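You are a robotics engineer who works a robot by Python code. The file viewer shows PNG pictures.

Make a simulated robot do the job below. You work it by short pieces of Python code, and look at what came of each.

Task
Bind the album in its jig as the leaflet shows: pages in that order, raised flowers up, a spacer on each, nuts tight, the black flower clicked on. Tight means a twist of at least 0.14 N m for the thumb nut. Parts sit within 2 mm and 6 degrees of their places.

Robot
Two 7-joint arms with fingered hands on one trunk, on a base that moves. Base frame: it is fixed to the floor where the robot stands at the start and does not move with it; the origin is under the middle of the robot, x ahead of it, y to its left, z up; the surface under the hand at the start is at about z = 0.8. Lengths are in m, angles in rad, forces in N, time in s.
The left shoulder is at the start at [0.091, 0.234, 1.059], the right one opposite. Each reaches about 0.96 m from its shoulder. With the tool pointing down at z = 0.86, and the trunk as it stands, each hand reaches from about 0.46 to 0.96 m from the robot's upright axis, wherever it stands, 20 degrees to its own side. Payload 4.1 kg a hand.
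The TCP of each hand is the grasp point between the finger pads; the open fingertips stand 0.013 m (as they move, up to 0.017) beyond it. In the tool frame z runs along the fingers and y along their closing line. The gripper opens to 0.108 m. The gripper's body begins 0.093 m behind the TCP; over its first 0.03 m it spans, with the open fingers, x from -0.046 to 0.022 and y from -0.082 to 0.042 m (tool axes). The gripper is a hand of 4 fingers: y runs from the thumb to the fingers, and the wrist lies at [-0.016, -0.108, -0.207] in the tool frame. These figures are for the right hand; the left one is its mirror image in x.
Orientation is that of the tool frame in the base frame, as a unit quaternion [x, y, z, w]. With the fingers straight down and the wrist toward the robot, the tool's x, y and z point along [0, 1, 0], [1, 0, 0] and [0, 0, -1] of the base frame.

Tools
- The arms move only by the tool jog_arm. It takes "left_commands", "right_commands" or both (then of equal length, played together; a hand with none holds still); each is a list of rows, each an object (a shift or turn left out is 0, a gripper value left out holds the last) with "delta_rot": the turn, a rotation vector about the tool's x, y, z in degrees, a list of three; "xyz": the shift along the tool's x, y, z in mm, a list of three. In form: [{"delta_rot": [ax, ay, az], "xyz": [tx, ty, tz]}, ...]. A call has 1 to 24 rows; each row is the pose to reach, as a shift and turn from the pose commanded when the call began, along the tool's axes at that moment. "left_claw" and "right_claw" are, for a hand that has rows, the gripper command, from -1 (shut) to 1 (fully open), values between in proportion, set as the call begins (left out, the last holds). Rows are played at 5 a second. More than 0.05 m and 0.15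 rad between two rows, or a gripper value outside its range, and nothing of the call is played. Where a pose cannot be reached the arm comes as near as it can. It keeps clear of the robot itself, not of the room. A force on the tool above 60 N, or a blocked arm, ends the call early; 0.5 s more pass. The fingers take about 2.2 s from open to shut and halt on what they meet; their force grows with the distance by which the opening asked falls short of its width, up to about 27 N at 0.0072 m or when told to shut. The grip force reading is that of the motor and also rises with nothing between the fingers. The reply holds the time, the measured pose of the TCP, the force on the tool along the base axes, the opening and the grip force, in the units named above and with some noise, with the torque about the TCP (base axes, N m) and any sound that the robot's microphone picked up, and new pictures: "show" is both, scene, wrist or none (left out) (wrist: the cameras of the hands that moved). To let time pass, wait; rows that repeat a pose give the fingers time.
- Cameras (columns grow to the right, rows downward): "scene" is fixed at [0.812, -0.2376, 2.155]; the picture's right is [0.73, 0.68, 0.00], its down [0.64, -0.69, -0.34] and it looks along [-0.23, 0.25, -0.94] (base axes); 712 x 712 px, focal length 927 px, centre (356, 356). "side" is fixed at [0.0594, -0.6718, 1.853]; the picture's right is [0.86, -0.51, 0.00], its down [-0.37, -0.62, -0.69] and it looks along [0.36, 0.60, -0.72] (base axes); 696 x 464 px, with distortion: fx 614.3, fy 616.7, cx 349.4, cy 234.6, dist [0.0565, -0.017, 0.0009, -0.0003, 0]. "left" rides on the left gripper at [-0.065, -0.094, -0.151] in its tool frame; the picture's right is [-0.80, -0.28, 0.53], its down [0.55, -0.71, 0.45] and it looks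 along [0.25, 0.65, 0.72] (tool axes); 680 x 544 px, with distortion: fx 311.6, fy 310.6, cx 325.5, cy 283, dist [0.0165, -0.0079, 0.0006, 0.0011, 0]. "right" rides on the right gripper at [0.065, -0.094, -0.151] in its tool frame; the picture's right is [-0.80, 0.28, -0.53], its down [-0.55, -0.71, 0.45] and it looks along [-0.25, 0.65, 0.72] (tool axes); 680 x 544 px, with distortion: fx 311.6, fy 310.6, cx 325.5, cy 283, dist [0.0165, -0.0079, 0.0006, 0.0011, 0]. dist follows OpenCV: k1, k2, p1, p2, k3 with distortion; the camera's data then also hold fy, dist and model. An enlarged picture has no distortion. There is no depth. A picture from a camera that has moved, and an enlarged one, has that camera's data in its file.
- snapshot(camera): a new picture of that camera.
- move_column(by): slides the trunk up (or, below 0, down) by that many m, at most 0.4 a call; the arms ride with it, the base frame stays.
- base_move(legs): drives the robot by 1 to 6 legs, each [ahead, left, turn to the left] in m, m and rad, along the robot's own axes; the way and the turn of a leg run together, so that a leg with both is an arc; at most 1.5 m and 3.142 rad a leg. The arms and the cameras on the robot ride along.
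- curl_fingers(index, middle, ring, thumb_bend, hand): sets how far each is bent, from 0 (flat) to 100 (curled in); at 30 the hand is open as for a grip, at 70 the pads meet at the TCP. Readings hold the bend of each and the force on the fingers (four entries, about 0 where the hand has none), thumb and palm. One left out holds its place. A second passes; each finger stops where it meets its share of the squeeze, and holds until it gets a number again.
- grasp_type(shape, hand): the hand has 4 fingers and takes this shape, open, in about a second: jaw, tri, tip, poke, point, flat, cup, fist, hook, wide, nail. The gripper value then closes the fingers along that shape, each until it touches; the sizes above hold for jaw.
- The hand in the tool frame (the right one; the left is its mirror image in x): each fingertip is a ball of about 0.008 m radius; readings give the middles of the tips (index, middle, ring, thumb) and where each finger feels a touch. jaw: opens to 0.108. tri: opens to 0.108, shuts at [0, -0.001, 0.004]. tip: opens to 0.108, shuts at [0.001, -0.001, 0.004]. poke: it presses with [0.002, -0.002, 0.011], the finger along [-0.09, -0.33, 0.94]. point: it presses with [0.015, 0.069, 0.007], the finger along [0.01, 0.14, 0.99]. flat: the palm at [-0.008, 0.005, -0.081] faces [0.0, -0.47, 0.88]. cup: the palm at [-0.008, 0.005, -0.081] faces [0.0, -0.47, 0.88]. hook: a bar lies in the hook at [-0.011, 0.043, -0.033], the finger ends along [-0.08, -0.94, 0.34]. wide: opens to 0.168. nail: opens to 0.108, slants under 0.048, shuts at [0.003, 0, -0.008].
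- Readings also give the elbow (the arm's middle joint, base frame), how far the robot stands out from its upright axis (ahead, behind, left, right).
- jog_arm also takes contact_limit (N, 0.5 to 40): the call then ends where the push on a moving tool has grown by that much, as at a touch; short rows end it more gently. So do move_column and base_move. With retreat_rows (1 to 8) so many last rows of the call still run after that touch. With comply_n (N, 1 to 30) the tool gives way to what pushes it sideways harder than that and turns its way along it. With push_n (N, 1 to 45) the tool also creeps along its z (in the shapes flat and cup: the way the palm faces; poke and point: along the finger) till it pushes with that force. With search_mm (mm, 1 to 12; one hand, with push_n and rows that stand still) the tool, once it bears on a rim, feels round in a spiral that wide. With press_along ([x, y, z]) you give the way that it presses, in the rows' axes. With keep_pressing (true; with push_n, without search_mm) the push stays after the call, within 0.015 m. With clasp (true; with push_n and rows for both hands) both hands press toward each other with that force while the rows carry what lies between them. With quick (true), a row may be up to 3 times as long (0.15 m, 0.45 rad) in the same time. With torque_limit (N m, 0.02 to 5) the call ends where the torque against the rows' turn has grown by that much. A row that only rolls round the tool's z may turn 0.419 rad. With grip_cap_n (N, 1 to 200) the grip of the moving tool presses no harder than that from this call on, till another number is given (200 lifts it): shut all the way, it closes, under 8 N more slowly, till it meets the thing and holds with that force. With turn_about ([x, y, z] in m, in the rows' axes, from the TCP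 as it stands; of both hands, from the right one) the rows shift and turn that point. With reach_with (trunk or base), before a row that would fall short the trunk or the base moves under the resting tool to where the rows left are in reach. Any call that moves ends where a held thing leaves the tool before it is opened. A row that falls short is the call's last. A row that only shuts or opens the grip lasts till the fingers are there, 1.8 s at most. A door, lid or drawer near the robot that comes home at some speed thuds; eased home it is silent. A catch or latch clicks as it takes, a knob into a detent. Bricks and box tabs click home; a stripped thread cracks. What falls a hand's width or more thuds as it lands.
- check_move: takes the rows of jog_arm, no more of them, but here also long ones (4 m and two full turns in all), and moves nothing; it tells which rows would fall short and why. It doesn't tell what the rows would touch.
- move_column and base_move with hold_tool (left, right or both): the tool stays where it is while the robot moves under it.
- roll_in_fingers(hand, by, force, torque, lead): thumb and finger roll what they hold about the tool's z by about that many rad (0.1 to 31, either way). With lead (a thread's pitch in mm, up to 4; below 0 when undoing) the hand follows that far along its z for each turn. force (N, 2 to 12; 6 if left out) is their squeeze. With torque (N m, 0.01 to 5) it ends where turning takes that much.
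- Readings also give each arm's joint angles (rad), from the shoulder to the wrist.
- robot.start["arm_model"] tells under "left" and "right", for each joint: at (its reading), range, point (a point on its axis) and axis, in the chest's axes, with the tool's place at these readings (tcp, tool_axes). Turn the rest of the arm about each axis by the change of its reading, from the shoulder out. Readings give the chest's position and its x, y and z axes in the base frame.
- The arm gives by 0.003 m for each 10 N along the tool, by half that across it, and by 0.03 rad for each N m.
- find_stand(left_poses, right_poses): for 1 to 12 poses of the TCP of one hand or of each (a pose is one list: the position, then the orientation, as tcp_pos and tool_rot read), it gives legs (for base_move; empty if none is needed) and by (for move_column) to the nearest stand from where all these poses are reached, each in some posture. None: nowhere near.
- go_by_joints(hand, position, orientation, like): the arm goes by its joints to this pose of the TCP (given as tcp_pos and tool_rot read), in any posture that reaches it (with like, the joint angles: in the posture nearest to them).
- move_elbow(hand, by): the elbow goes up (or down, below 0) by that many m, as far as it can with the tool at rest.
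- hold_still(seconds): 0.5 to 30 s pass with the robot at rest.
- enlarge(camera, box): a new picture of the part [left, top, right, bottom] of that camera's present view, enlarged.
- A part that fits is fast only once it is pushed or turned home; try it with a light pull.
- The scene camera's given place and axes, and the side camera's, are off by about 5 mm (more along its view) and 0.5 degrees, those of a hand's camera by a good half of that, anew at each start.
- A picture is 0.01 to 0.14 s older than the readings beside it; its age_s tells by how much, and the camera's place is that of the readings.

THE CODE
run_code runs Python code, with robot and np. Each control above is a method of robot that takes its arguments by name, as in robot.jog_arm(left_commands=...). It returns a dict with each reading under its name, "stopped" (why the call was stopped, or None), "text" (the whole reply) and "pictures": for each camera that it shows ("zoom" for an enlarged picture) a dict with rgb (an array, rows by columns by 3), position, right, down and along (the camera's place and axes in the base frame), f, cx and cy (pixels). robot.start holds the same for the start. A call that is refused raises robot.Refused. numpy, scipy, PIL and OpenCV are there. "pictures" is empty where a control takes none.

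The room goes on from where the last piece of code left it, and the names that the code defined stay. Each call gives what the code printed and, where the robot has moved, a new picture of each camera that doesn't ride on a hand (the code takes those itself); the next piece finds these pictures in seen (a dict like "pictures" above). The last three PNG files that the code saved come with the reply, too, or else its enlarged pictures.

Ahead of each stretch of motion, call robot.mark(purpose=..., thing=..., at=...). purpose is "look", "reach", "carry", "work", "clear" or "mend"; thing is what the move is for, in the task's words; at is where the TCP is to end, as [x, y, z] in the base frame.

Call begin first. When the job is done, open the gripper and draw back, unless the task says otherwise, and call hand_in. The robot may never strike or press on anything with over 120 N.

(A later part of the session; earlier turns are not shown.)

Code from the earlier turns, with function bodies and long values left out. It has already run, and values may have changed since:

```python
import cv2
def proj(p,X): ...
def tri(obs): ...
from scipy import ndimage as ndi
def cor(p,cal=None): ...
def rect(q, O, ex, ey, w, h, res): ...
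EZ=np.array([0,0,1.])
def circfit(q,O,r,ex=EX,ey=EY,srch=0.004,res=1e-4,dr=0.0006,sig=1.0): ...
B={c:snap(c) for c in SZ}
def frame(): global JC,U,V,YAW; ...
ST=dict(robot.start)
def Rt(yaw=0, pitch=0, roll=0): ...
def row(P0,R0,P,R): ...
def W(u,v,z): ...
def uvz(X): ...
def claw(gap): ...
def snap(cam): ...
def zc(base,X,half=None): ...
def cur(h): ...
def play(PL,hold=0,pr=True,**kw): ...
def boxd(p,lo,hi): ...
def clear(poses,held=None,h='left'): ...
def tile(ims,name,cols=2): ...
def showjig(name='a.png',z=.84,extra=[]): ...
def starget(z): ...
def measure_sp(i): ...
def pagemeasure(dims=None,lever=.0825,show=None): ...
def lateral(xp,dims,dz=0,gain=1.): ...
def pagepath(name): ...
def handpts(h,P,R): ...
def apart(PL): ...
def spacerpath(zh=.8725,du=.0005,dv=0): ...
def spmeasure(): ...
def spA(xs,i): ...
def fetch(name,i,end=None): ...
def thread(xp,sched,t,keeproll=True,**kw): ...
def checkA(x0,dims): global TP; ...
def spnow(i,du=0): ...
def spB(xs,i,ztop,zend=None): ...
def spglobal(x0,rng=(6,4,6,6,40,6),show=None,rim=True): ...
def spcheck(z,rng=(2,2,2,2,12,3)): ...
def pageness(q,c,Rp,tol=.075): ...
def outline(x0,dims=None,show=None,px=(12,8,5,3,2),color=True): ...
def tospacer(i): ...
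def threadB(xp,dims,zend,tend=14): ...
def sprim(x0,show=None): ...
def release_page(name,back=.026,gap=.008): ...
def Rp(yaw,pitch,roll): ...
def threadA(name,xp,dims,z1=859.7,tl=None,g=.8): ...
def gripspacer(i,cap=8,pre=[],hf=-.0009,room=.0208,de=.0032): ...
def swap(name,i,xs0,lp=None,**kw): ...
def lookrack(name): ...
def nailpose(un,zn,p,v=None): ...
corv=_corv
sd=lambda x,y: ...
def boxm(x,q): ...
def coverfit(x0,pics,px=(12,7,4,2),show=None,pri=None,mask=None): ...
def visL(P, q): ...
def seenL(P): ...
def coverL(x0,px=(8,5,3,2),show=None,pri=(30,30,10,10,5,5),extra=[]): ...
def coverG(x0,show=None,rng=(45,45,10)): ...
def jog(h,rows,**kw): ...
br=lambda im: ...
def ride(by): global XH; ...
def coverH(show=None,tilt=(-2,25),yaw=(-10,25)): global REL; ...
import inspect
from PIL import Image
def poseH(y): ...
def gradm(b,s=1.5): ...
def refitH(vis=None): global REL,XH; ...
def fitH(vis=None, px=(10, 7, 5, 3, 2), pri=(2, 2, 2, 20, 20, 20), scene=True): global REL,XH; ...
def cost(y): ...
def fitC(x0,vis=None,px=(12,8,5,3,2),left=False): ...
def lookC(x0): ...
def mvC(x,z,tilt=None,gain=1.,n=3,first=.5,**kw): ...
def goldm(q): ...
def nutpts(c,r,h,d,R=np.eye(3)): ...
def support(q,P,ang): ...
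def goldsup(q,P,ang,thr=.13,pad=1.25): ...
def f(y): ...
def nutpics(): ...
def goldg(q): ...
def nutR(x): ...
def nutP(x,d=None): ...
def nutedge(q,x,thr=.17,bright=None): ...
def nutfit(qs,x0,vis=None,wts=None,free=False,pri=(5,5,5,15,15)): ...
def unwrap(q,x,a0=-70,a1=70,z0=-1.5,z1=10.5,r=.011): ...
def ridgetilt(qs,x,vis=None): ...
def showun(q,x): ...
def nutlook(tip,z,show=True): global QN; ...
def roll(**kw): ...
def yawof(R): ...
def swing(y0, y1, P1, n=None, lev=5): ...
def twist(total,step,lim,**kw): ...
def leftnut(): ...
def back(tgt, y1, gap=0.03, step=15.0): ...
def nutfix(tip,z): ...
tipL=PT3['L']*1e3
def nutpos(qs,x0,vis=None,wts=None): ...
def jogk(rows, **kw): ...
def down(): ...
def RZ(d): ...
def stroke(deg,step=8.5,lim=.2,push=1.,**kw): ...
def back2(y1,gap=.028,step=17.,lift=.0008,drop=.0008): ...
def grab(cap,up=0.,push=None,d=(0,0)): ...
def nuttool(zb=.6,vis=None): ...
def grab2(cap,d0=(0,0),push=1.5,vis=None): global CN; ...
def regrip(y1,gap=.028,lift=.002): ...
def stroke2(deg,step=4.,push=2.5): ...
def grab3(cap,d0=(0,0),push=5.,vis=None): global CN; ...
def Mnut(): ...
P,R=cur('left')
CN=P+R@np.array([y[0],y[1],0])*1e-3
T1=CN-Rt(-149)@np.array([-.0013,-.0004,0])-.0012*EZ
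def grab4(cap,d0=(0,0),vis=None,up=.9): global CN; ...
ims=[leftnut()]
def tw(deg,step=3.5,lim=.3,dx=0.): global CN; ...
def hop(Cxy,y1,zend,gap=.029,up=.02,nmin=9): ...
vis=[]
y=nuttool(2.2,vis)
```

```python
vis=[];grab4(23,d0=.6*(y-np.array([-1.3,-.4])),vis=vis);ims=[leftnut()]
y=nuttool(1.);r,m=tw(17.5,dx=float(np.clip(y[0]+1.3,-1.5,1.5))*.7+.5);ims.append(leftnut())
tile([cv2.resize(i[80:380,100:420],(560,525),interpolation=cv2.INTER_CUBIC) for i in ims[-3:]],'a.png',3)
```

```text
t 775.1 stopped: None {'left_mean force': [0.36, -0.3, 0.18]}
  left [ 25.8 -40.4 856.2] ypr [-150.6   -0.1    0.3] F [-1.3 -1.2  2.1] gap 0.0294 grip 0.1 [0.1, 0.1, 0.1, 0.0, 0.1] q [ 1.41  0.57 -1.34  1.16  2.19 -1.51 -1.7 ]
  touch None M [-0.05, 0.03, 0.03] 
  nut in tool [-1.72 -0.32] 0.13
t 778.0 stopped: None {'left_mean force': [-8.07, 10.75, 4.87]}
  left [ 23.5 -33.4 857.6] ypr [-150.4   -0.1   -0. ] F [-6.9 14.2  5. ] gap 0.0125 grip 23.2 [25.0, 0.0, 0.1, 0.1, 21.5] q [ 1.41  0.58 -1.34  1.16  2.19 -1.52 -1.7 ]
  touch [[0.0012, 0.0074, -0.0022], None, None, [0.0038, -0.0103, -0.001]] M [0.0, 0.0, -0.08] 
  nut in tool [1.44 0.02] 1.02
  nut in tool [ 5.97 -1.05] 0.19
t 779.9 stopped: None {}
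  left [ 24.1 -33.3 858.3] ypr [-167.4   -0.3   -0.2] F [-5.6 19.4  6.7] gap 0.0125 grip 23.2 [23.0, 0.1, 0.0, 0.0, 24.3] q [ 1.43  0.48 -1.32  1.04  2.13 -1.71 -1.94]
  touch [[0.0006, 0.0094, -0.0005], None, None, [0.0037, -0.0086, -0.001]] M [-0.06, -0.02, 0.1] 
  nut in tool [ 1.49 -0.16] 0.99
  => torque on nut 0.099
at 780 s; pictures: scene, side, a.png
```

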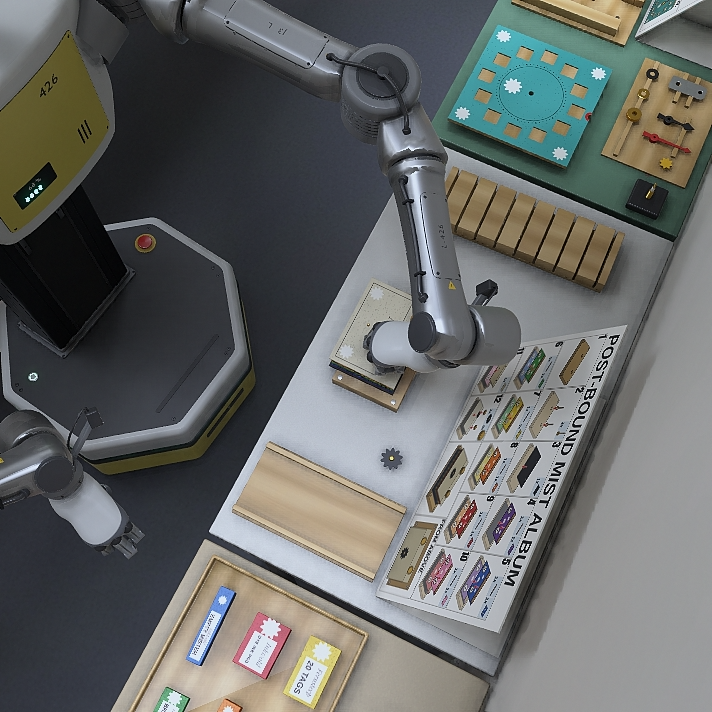

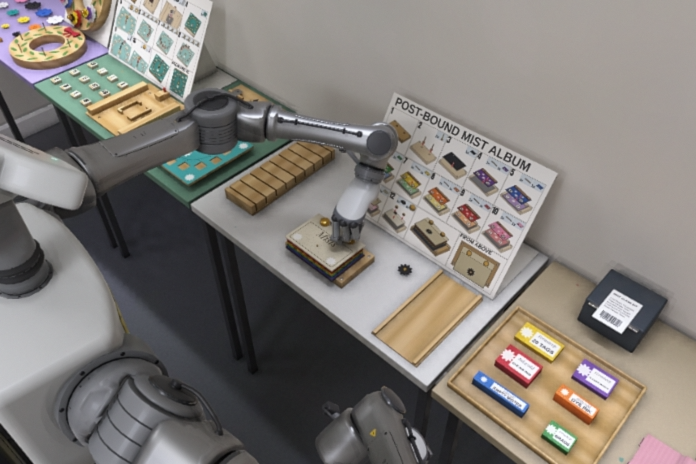

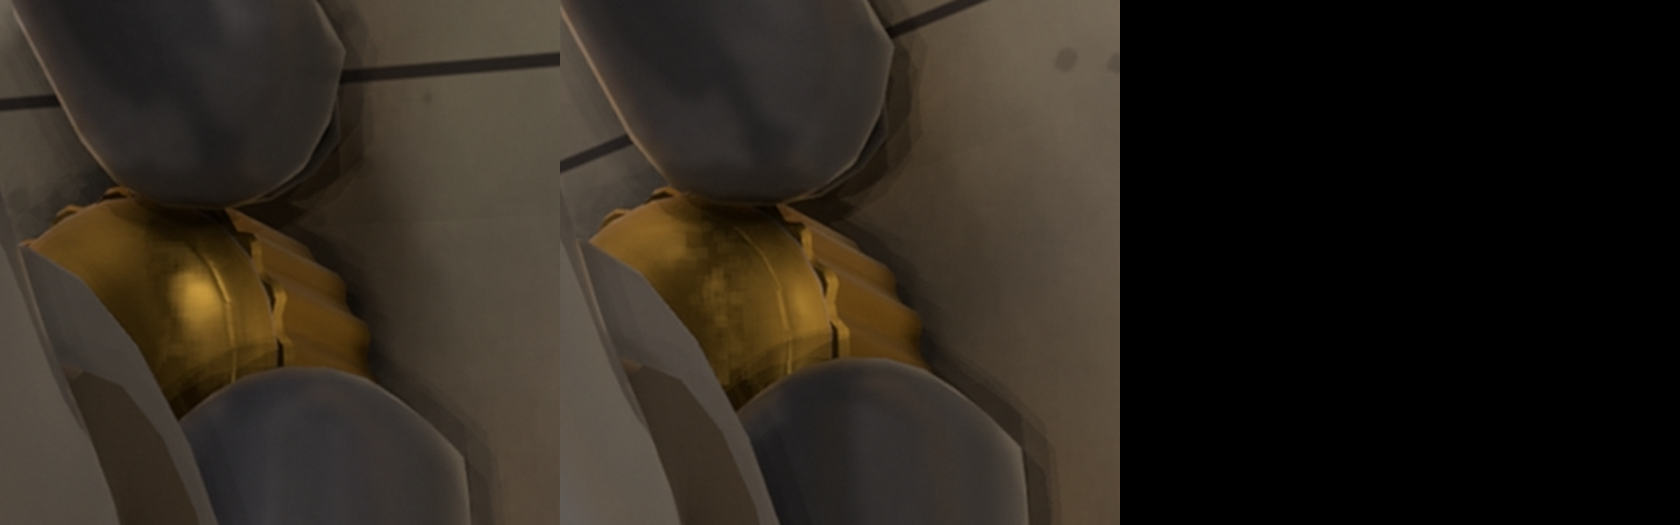

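```python
robot.mark(purpose='mend',thing='thumb nut',at=[float(x) for x in W(.0255,-.04,.8555)])
P0,R0_=cur('left');print(np.round(uvz(P0)*1e3,1))
T1=W(.0255,-.04,.857)-Rt(-153)@np.array([-.0022,-.0004,0])
r=jogk([(P0,R0_),((P0+T1)/2,Rt(-160)),(T1,Rt(-153))],left_claw=claw(.027));vis=[];y=nuttool(1.2,vis)
XT=np.array([-2.4,-.4]);P,R=cur('left');e=(y-XT)*.7;P=P+R@np.array([e[0],e[1],0])*1e-3
r=jogk([(P,R)]*2,push_n=2.);y=nuttool(.5,vis);tile(vis,'a.png',3)
```

```text
[ 25.9 -41.9 857.1]
t 783.2 stopped: None {}
  left [ 26.7 -42.6 857.4] ypr [-152.8   -0.2    0.2] F [-0.6 -0.8  0.7] gap 0.0263 grip 0.1 [0.0, 0.0, 0.0, 0.0, 0.0] q [ 1.4   0.55 -1.3   1.14  2.15 -1.56 -1.71]
  touch None M [-0.03, 0.02, 0.0] 
  nut in tool [-3.66 -1.31] 0.13
t 784.1 stopped: None {}
  left [ 25.4 -41.2 855.8] ypr [-152.9   -0.1    0.3] F [ 1.5 -1.1  1.6] gap 0.0264 grip 0.2 [0.0, 0.0, 0.0, 0.0, 0.0] q [ 1.4   0.56 -1.3   1.14  2.15 -1.56 -1.72]
  touch None M [-0.02, 0.07, 0.07] 
  nut in tool [-2.19 -1.  ] 0.11
at 784 s; pictures: scene, side, a.png
```

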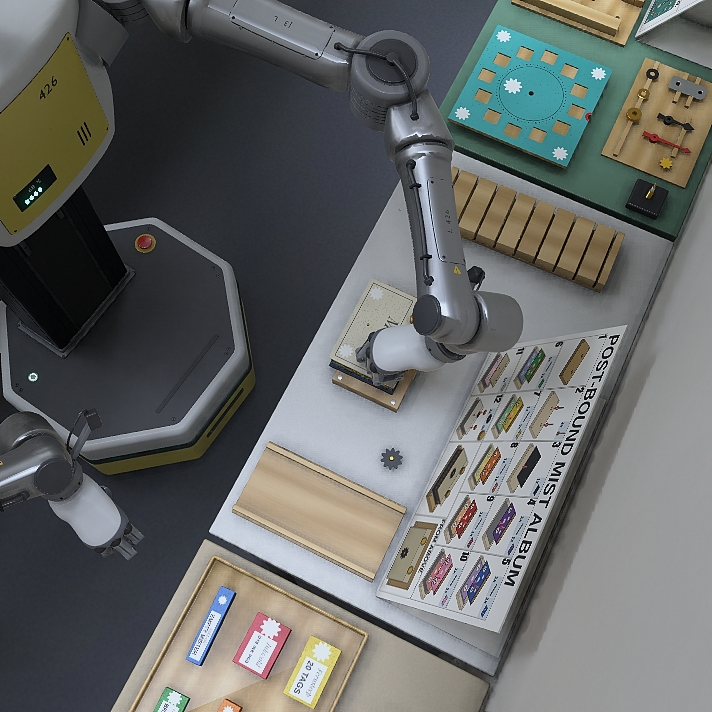

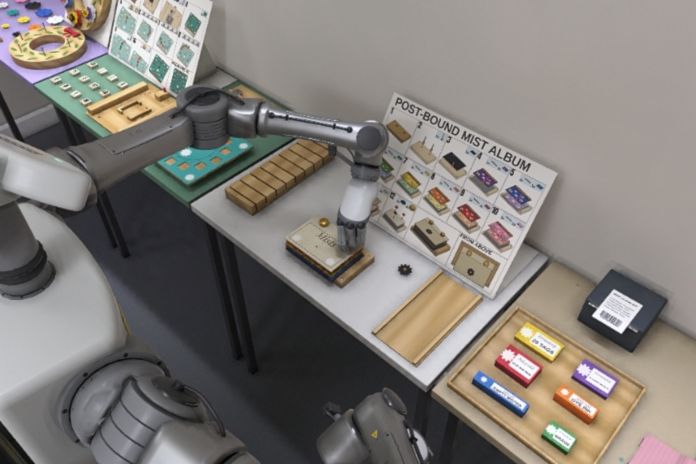

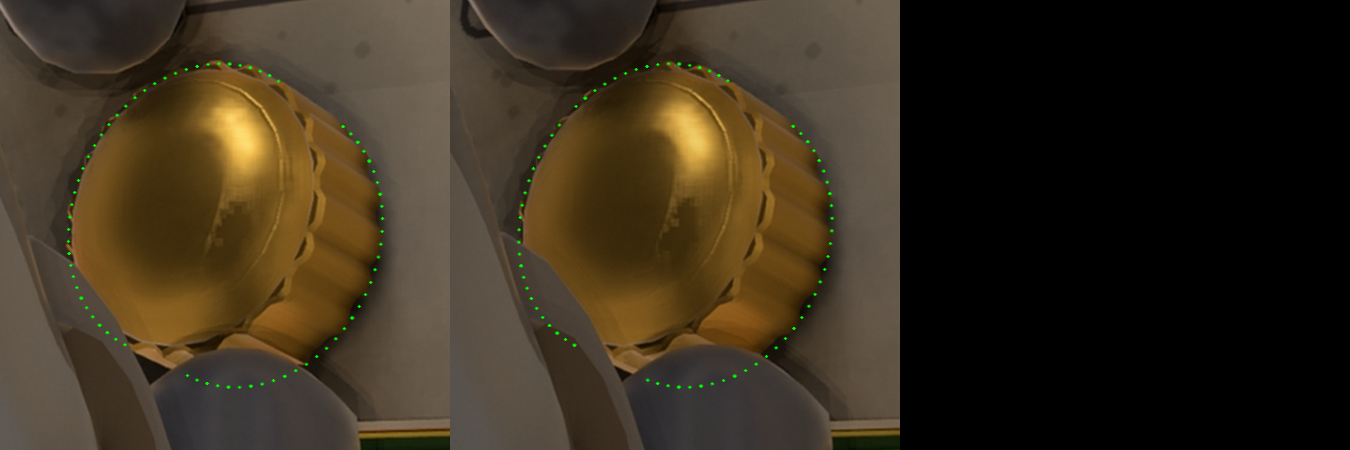

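```python
robot.mark(purpose='work',thing='thumb nut',at=[float(x) for x in W(.0255,-.04,.8555)])
P,R=cur('left');CN=P+R@np.array([y[0],y[1],0])*1e-3;e=(y-XT)*.7;P=P+R@np.array([e[0],e[1],0])*1e-3+.0007*EZ
r=jogk([(P,R)]*2,left_claw=-1,grip_cap_n=14);y=nuttool(1.);ims=[leftnut()]
def tw(deg,step=3.5,lim=.32,dx=0.,**kw):
    P,R=cur('left');n=int(np.ceil(deg/step-1e-6));C=CN.copy();C[2]=P[2];d=R[:,0]*dx*1e-3
    r=jogk([(C+RZ(-a)@(P+d*min(1,2*a/deg)-C),RZ(-a)@R) for a in np.linspace(0,deg,n+1)[1:]],torque_limit=lim,**kw);m=Mnut();print('  => torque on nut',round(m,3));return r,m
if abs(y[0]+2)<2:
    r,m=tw(21,dx=float(np.clip(y[0]+2.2,-1.5,1.5))*.7,grip_cap_n=19);ims.append(leftnut())
tile([cv2.resize(i[80:380,100:420],(560,525),interpolation=cv2.INTER_CUBIC) for i in ims[-3:]],'a.png',3)
```

```text
t 786.4 stopped: None {}
  left [ 25.5 -40.2 858.1] ypr [-152.8   -0.1    0.3] F [-1.3 -2.9  2.7] gap 0.0149 grip 11.4 [0.5, 0.0, 0.1, 0.1, 0.7] q [ 1.4   0.56 -1.29  1.14  2.15 -1.56 -1.72]
  touch [[-0.0025, 0.0099, -0.0056], None, None, [-0.0013, -0.0112, -0.0051]] M [-0.06, 0.04, 0.02] 
  nut in tool [-2.61 -2.44] 0.14
t 788.1 stopped: None {}
  left [ 25.2 -40.  857.4] ypr [-173.8   -0.5    0.1] F [ 0.8 -2.   2.3] gap 0.0137 grip 19.3 [19.5, 0.1, 0.0, 0.1, 19.4] q [ 1.42  0.45 -1.29  1.03  2.08 -1.77 -2.02]
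  touch [[-0.0024, 0.0104, -0.0057], None, None, [0.0011, -0.0115, -0.0029]] M [0.04, -0.09, 0.21] 
  nut in tool [-2.01 -2.09] 0.18
  => torque on nut 0.215
at 788 s; pictures: scene, side, a.png
```

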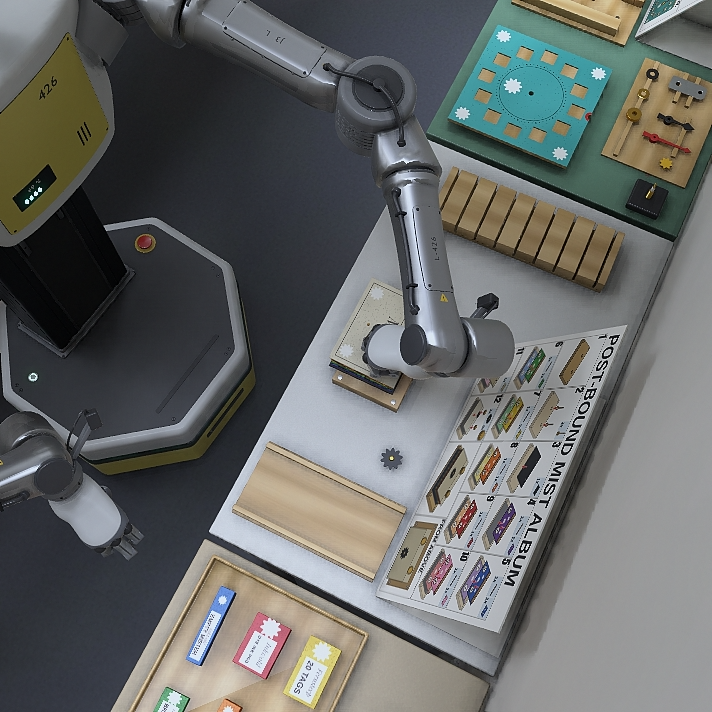

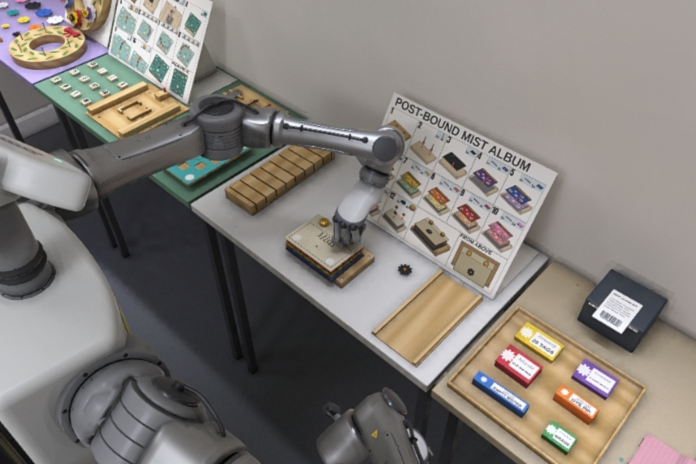

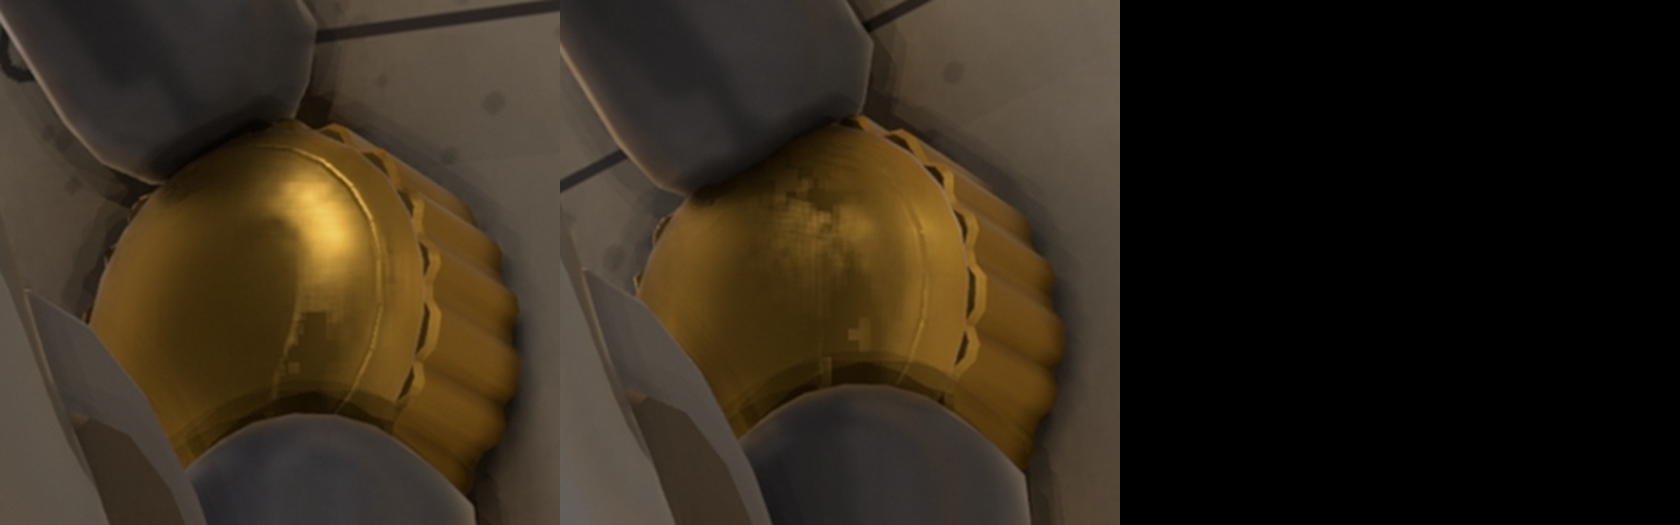

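```python
r,m=tw(7);ims.append(leftnut())
tile([cv2.resize(i[80:380,100:420],(560,525),interpolation=cv2.INTER_CUBIC) for i in ims[-3:]],'a.png',3)
B['scene']=snap('scene');B['side']=snap('side');FP=W(.0793,-.159,.806)
tile([cv2.resize(zc(B['scene'],FP,16)['rgb'],(700,700)),cv2.resize(zc(B['side'],FP,11)['rgb'],(1050,700))],'b.png',2)
```

```text
t 789.0 stopped: None {}
  left [ 25.  -38.6 857.5] ypr [179.   -0.3  -0. ] F [0.5 1.9 2.7] gap 0.0136 grip 19.2 [17.9, 0.1, 0.0, 0.0, 19.5] q [ 1.44  0.42 -1.33  1.    2.07 -1.82 -2.13]
  touch [[0.0002, 0.0097, -0.0052], None, None, [0.0008, -0.0108, -0.0015]] M [-0.01, -0.06, 0.07] 
  nut in tool [-0.56 -2.08] 0.14
  => torque on nut 0.066
at 789 s; pictures: scene, side, a.png, b.png
```

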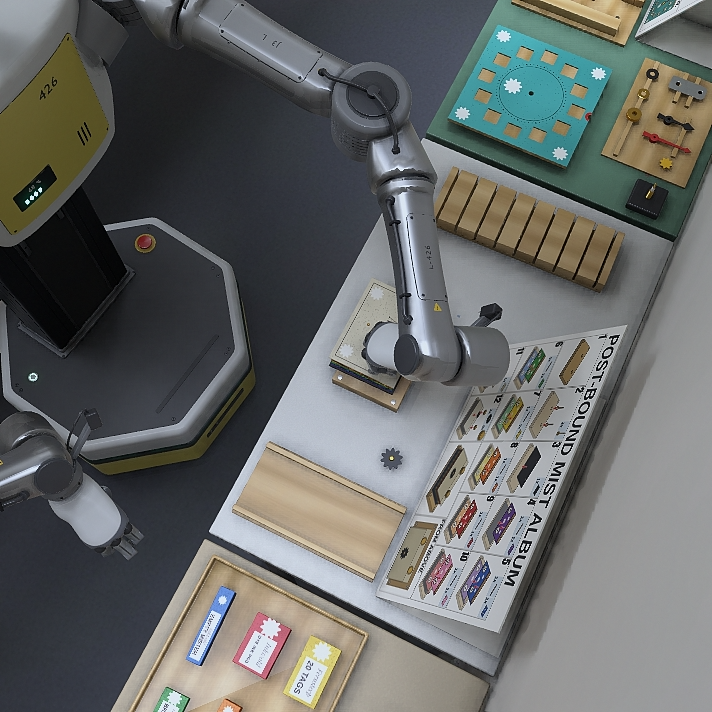

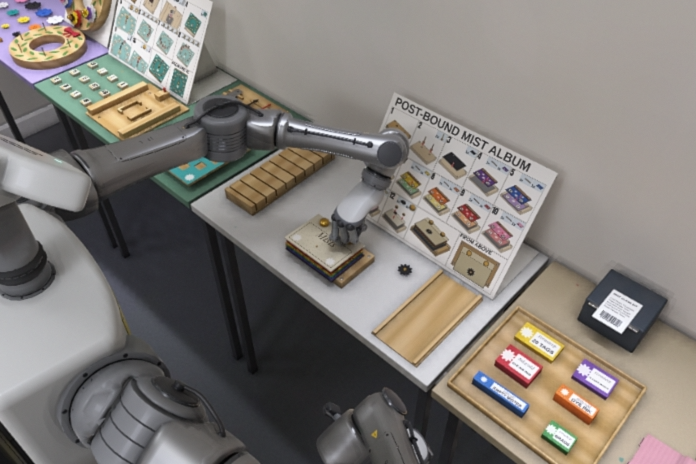

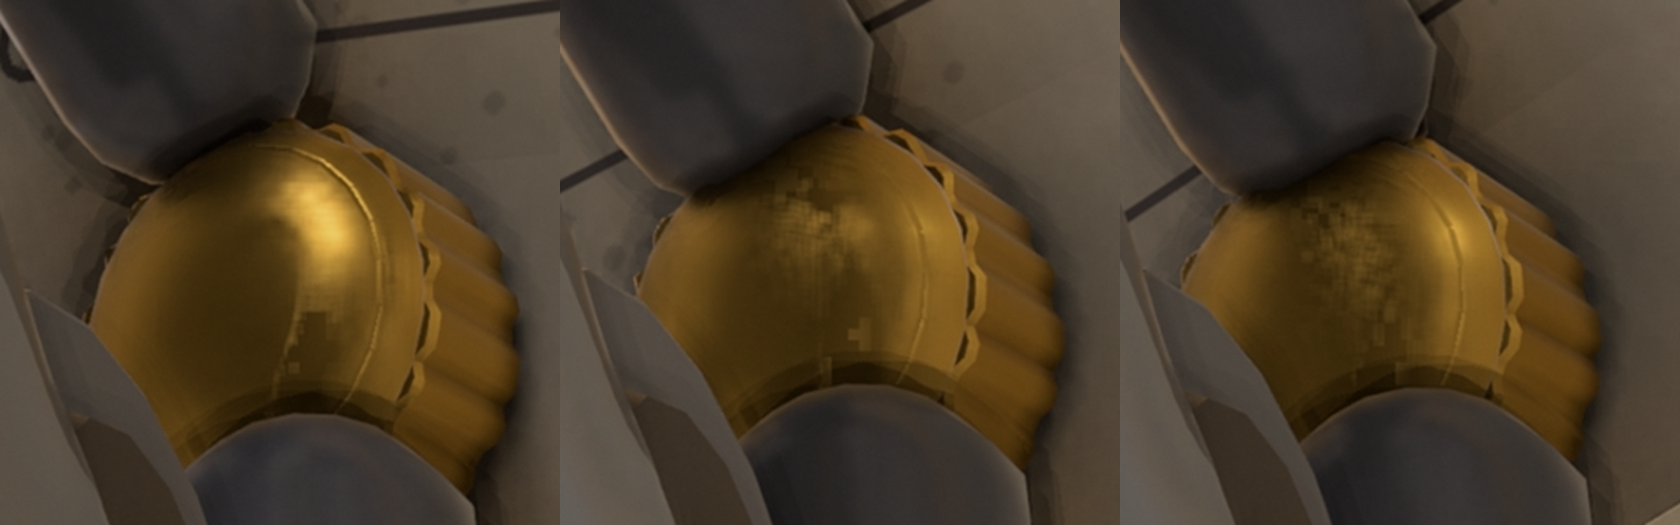

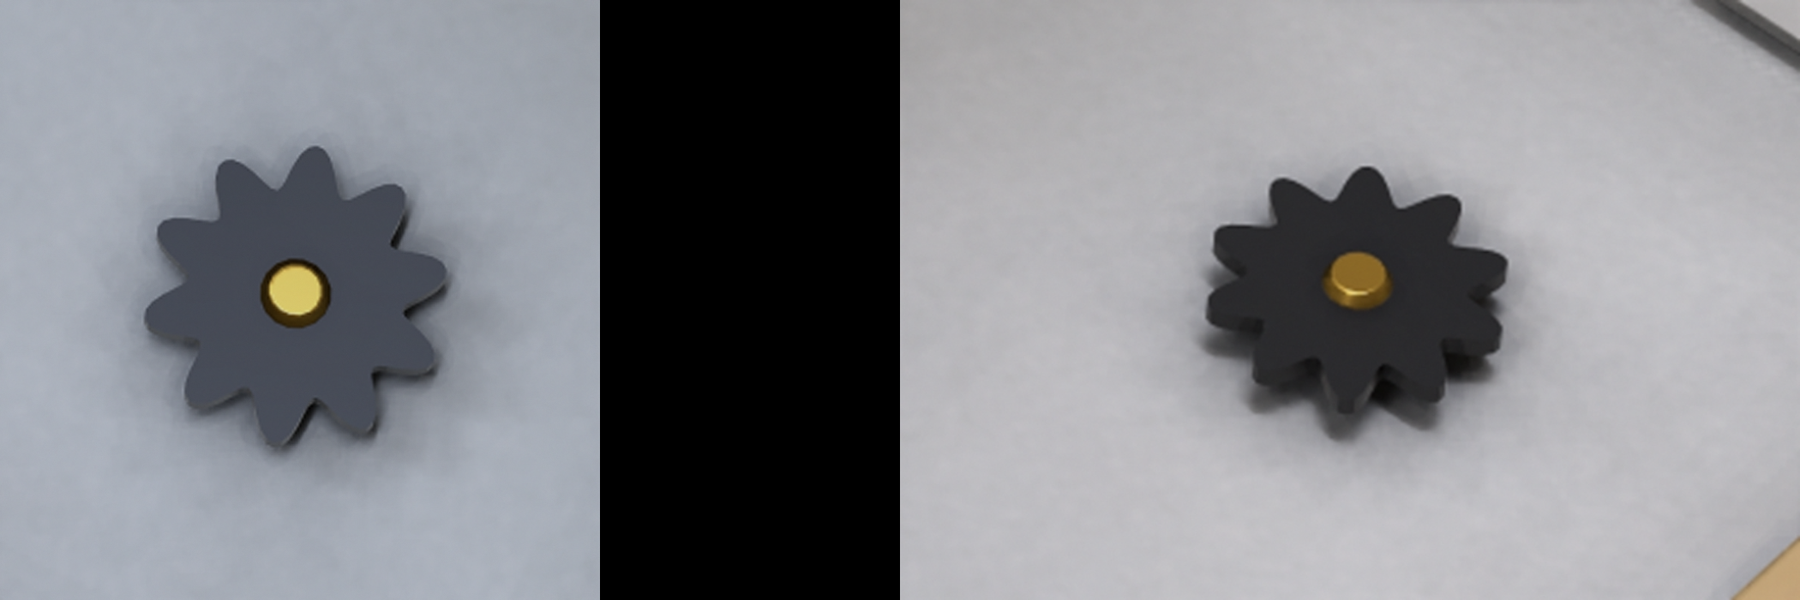

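```python
r,m=tw(14,dx=1.6);ims.append(leftnut())
tile([cv2.resize(i[80:380,100:420],(560,525),interpolation=cv2.INTER_CUBIC) for i in ims[-3:]],'a.png',3)
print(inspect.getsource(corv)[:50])
LF=W(.21,-.265,.925)
q=cor(zc(B['scene'],W(.172,-.265,.858),42));q2=cor(zc(B['side'],W(.172,-.265,.858),30))
ex=-V;ey=-(U*.5+EZ*.866)
tile([rect(q,W(.174,-.265,.860),ex,ey,.095,.085,.00012),rect(q2,W(.174,-.265,.860),ex,ey,.095,.085,.00012)],'b.png',2)
```

```text
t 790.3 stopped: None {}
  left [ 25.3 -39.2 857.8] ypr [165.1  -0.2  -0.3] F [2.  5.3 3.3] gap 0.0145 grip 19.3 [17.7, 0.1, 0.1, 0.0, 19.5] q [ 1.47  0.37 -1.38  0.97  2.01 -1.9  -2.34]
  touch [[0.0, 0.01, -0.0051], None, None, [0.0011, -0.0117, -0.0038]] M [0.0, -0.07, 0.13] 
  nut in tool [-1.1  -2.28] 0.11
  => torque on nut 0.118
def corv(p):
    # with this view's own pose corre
at 790 s; pictures: scene, side, a.png, b.png
```

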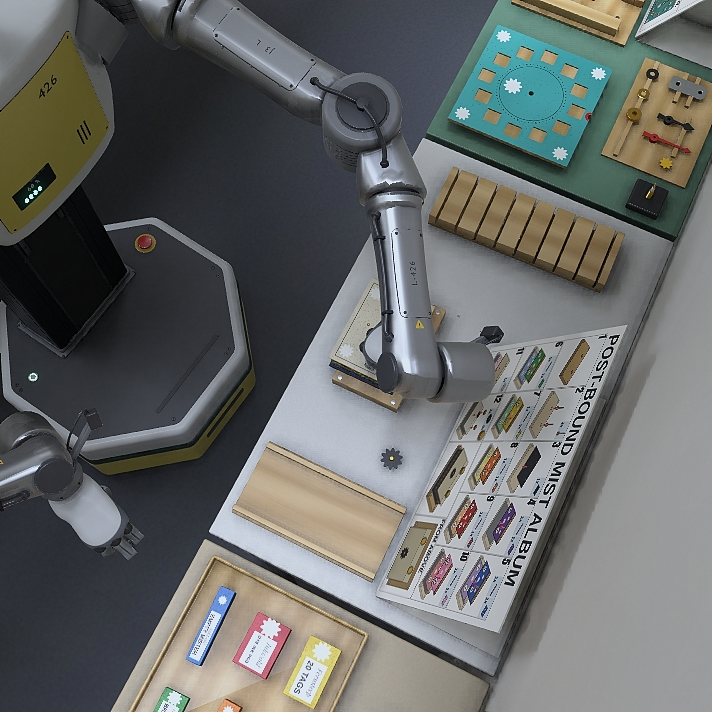

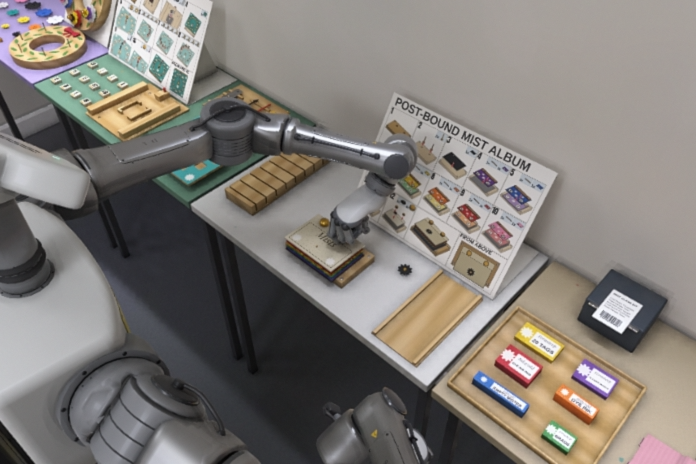

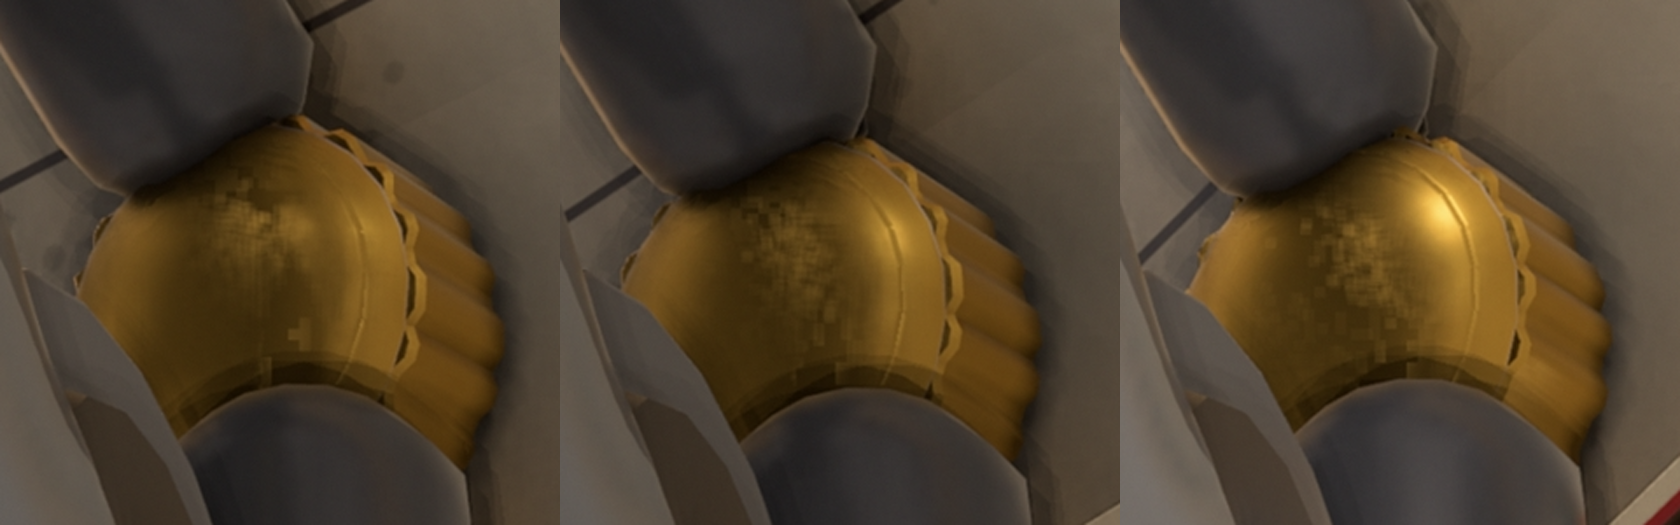

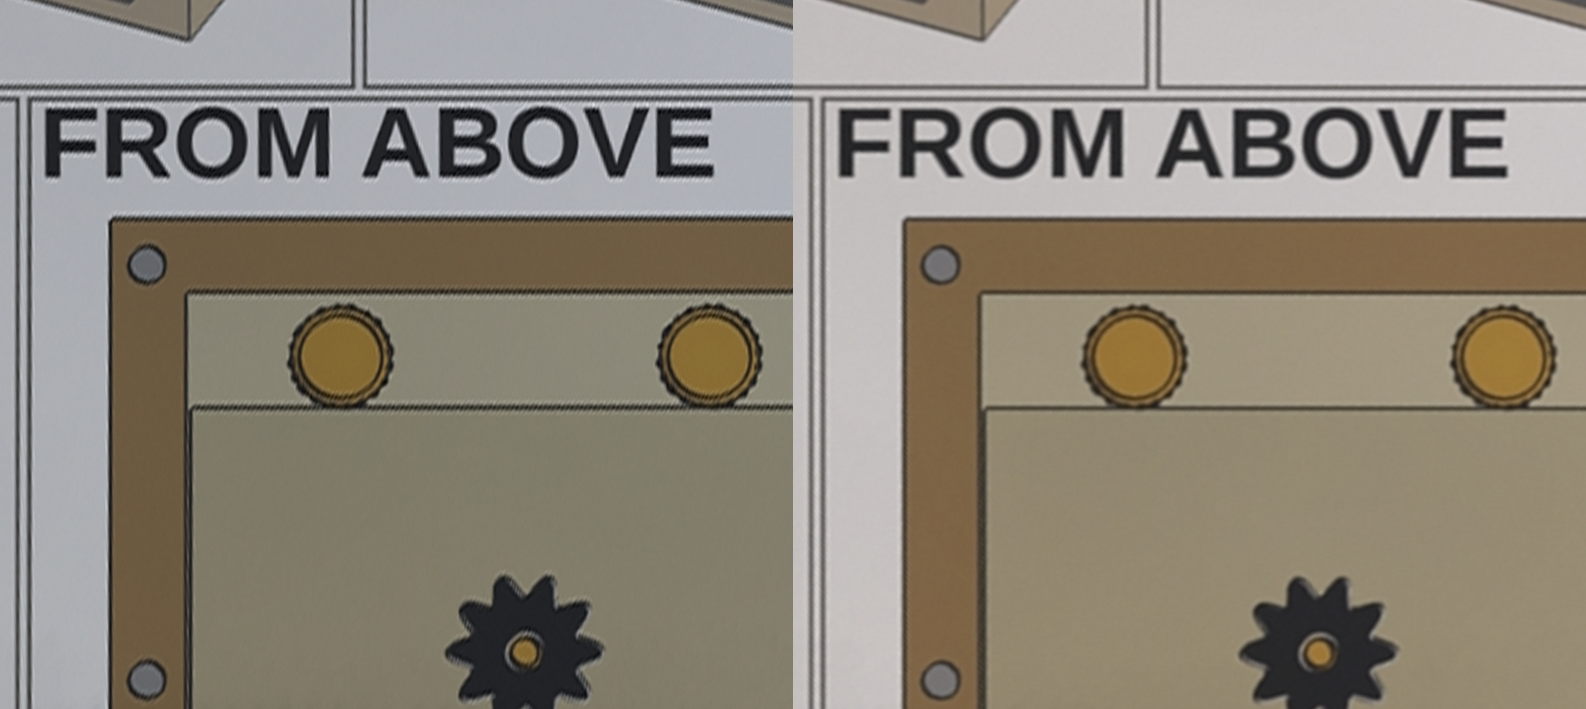

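```python
B['scene']=snap('scene');B['side']=snap('side')
qf=[cor(zc(B['scene'],FP,16)),cor(zc(B['side'],FP,11))]
Yc,rc,e,v=circfit(qf[0],W(.0793,-.159,.808),.00275,srch=.002,dr=.0005,res=5e-5,sig=2.);Yd,rd_,e2,v2=circfit(qf[1],Yc,.00275,srch=.002,dr=.0005,res=5e-5,sig=2.)
Xt,res=tri([(qf[0],*proj(qf[0],Yc)),(qf[1],*proj(qf[1],Yd))]);print('brass top',np.round(uvz(Xt)*1e3,2),rc*2e3,rd_*2e3,np.round(np.array(res)*1e3,2))
# outline of the top face from the scene camera
def star(q,C,R=np.eye(3),thr=None):
    im=rect(q,C,R@U,R@V,.044,.044,1e-4).astype('f').mean(2);n=im.shape[0]//2;a=np.radians(np.arange(0,360,1.));rr=np.arange(70,200,.5)
    p=ndi.map_coordinates(im,[n+rr[None]*np.sin(a)[:,None],n+rr[None]*np.cos(a)[:,None]],order=1);thr=thr or (np.median(p[:,:20])+np.median(p[:,-20:]))/2
    return a,rr[(p>thr).argmax(1)]*.1
Ct=Xt-.0016*EZ;a_,r_=star(qf[0],Ct);F=np.fft.rfft(r_)/360;ph=-np.degrees(np.angle(F[10]))/10
print('mean r',F[0].real,'min/max',np.percentile(r_,[2,98]),'ecc',abs(F[1])*2,'tip at',ph%36,'valley at',(ph+18)%36)
ims=[]
for q in qf:
    im=rect(q,Ct,-V,-U,.044,.044,7e-5)
    ims.append(im)
q=qf[1];im=q['rgb'].copy()
for dz,col in((0,(0,255,0)),(-.0025,(255,0,0)),(-(uvz(Ct)[2]-.8),(0,150,255))):
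    for aa,rr in zip(a_[::3],r_[::3]):
        p=proj(q,Ct+dz*EZ+rr*1e-3*(np.cos(aa)*U+np.sin(aa)*V));cv2.circle(im,(int(p[0]),int(p[1])),1,col,-1)
tile(ims,'a.png',2);Image.fromarray(cv2.resize(np.clip(im[100:380,180:520].astype('f')**.7*5.5,0,255).astype('uint8'),(1190,980),interpolation=cv2.INTER_CUBIC)).save('b.png')
```

```text
brass top [  79.41 -159.37  809.57] 5.662743255924579 6.006936158621774 [0.02 0.02]
mean r 15.864444444444445 min/max [12.468 18.15 ] ecc 1.1381585577664552 tip at 35.41982624284609 valley at 17.419826242846092
at 790 s; pictures: a.png, b.png
```

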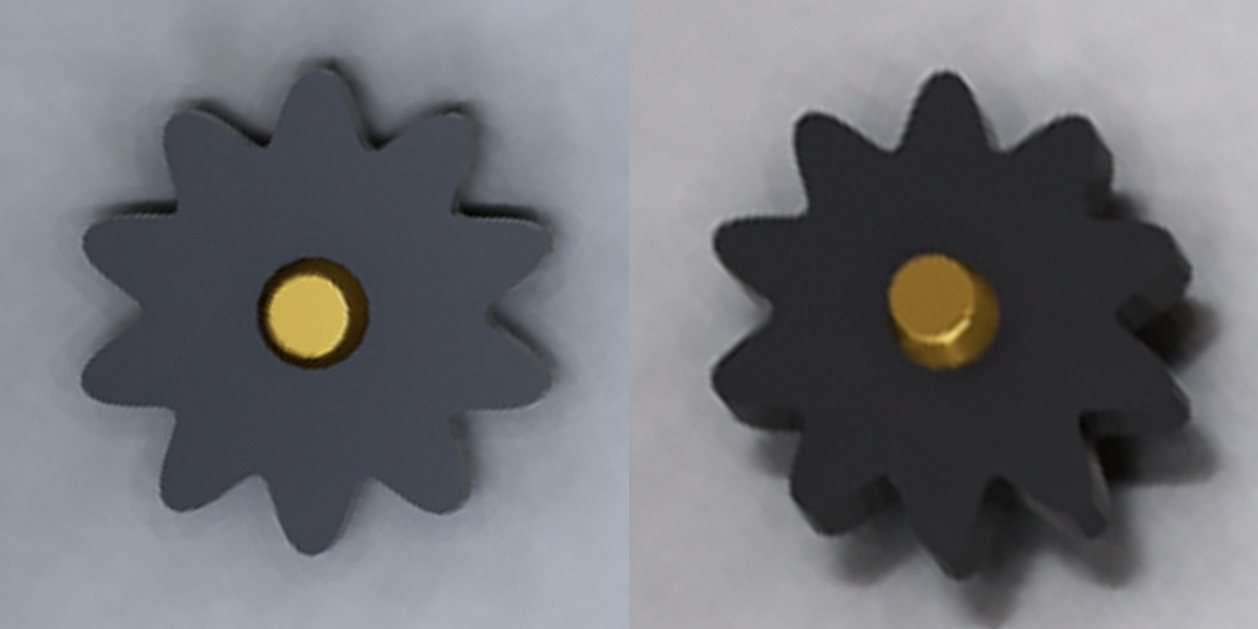

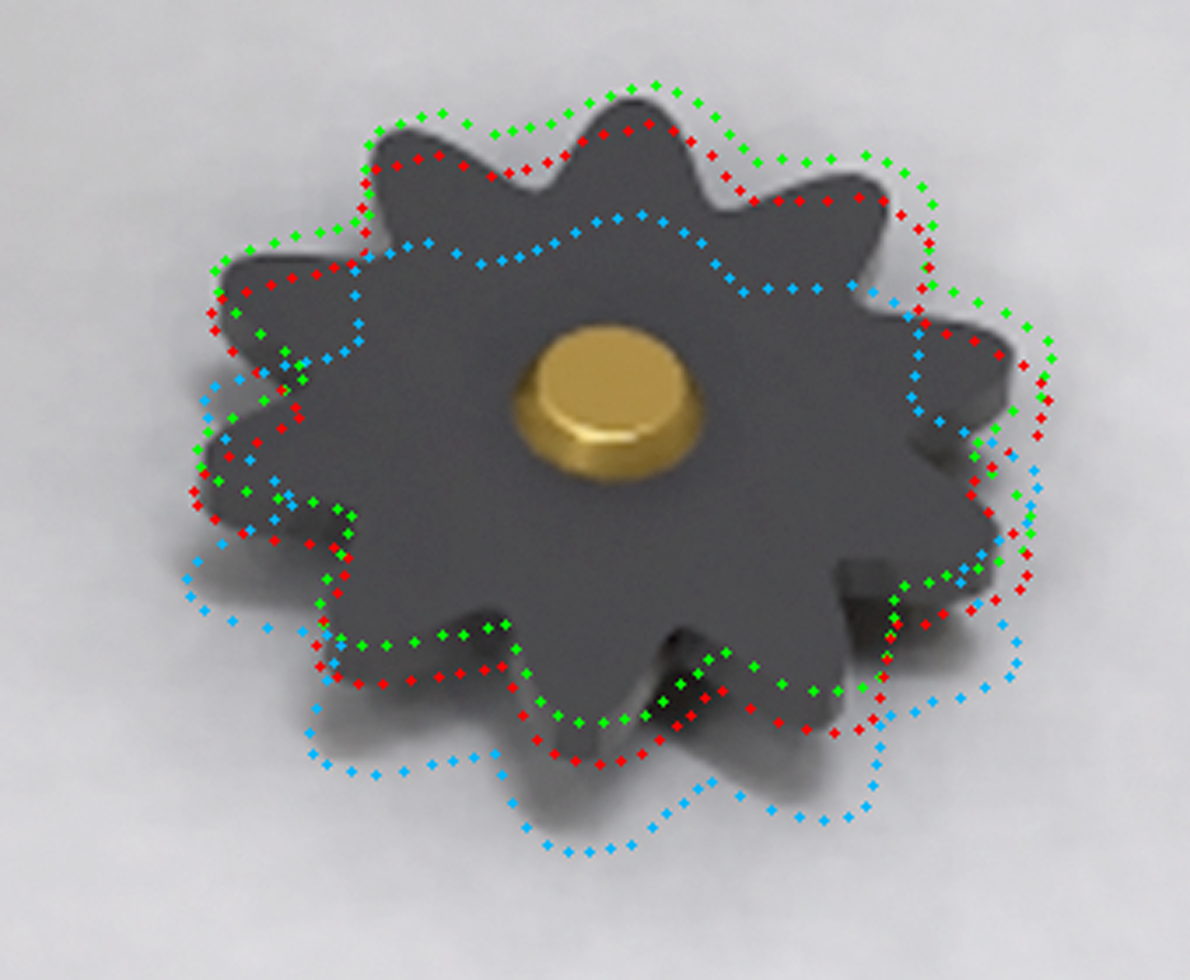

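```python
FC=W(.07941,-.15937,.8);YF=-18.6;PF=1.5;RF=Rt(YF,PF)
robot.mark(purpose='reach',thing='black flower',at=[float(x) for x in FC])
P0,R0_=cur('left');y0=yawof(R0_);y0=y0-360 if y0>60 else y0
T1=FC+.026*EZ-RF@np.array([-.0012,-.0004,0]);n=22;rows=[(P0,R0_)]*2
sm=lambda x:(lambda t:t*t*(3-2*t))(np.clip(x,0,1))
for i in range(1,n+1):
    f=i/n;P=P0+(T1-P0)*sm((f-.12)/.72);P[2]=P0[2]+.026*sm(f/.2)+(T1[2]-P0[2]-.026)*sm((f-.62)/.38);rows.append((P,Rt(y0+(YF-y0)*f,PF*f)))
print([np.round(uvz(p[0])*1e3).astype(int).tolist() for p in rows[1::2]])
c=robot.check_move(left_commands=[row(P0,R0_,*p) for p in rows]);print(c['text'][:200],clear(rows))
# lowest hand points against the album and nuts
for i,(P,R) in enumerate(rows[4:],4):
    k=np.array([uvz(P+R@np.array(p)) for p in([0,.028,0],[0,-.028,0],[0,-.066,-.004],[0,.045,-.012])])
    d=boxd(k,[-.072,-.075,.8],[.039,.075,.8665]).min()
    if d<.012:print(i,round(d,3),end='; ')
```

```text
[[25, -42, 856], [25, -42, 868], [26, -44, 882], [31, -56, 882], [39, -73, 882], [49, -94, 882], [60, -116, 882], [69, -136, 882], [77, -151, 872], [80, -158, 852], [80, -158, 834], [80, -158, 826]]
every row is in reach
left fingertips at the last pose, as now bent (base frame): [[0.644, 0.043, 0.834], [0.627, 0.055, 0.89], [0.626, 0.073, 0.897], [0.614, 0.045, 0.836]] {'table': (0.006, 23)}
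4 0.01;
at 790 s; pictures: scene, side
```

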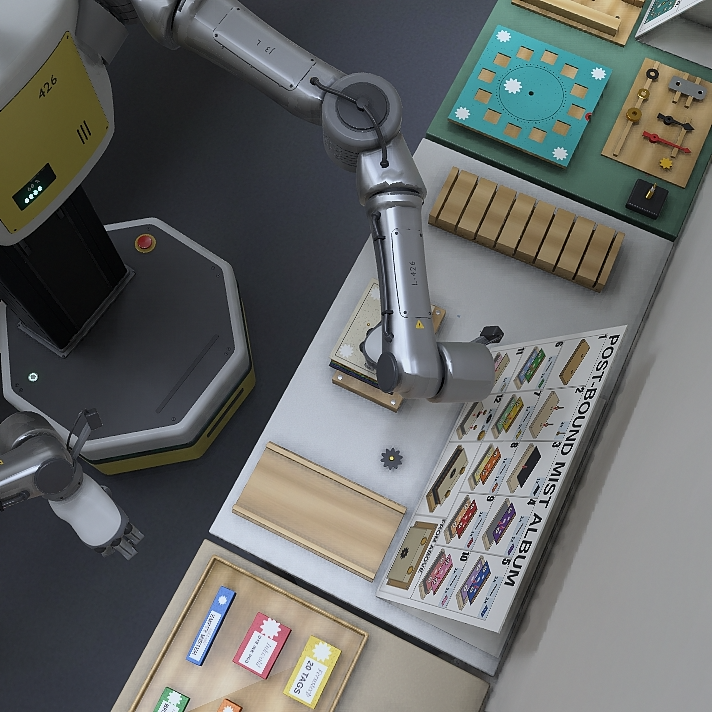

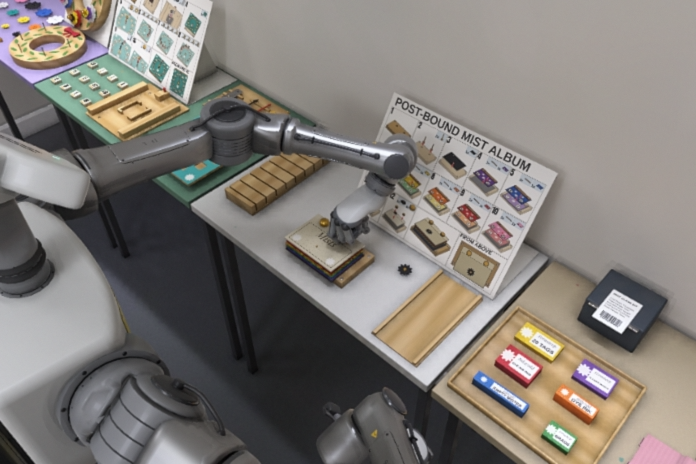

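```python
for P,R in rows: print(np.round(uvz(P)*1e3,1),round(float(yawof(R)),1))
```

```text
[ 24.7 -42.  856.5] 165.0
[ 24.7 -42.  856.5] 165.0
[ 24.7 -42.  859.9] 173.0
[ 24.7 -42.  867.7] -179.0
[ 24.8 -42.2 876.2] -170.9
[ 25.9 -44.5 881.9] -162.9
[ 28.  -49.  882.5] -154.9
[ 31.1 -55.5 882.5] -146.9
[ 35.  -63.6 882.5] -138.9
[ 39.5 -73.  882.5] -130.9
[ 44.3 -83.2 882.5] -122.8
[ 49.5 -94.  882.5] -114.8
[  54.7 -105.   882.5] -106.8
[  59.9 -115.9  882.5] -98.8
[  64.8 -126.2  882.5] -90.8
[  69.4 -135.7  882.2] -82.7
[  73.3 -144.   878.5] -74.7
[  76.5 -150.7  871.5] -66.7
[  78.8 -155.5  862.4] -58.7
[  80.  -158.   852.4] -50.7
[  80.2 -158.4  842.6] -42.7
[  80.2 -158.4  834.2] -34.6
[  80.2 -158.4  828.2] -26.6
[  80.2 -158.4  826. ] -18.6
at 790 s; pictures: none, as the robot has not moved
```

```python
robot.mark(purpose='reach',thing='black flower',at=[float(x) for x in FC])
r=play({'left':rows},left_claw=claw(.042))
print(ST['left_fingertips'])
B['left']=snap('left');B['scene']=snap('scene');B['side']=snap('side')
ql=cor(zc(B['left'],Xt,70));qs=cor(zc(B['scene'],Xt,60));qd=cor(zc(B['side'],Xt,40))
tile([cv2.resize(q['rgb'],(700,int(700*q['rgb'].shape[0]/q['rgb'].shape[1]))) for q in(ql,qs,qd)]+[B['left']['rgb']],'a.png',2)
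showjig('b.png',.85)
```

```text
t 797.5 stopped: None {}
  left [  79.2 -158.6  827.1] ypr [-18.7   1.7   0.1] F [ 0.3 -0.1  0. ] gap 0.0427 grip 0.0 [0.1, 0.1, 0.0, 0.0, 0.1] q [ 1.51  0.52 -1.8   1.6   0.75 -0.93  1.66]
[[-0.0006, 0.0282, -0.007], [0.0089, -0.0038, -0.051], [0.0277, -0.0067, -0.0601], [0.0012, -0.0289, -0.0091]]
at 797 s; pictures: scene, side, a.png, b.png
```

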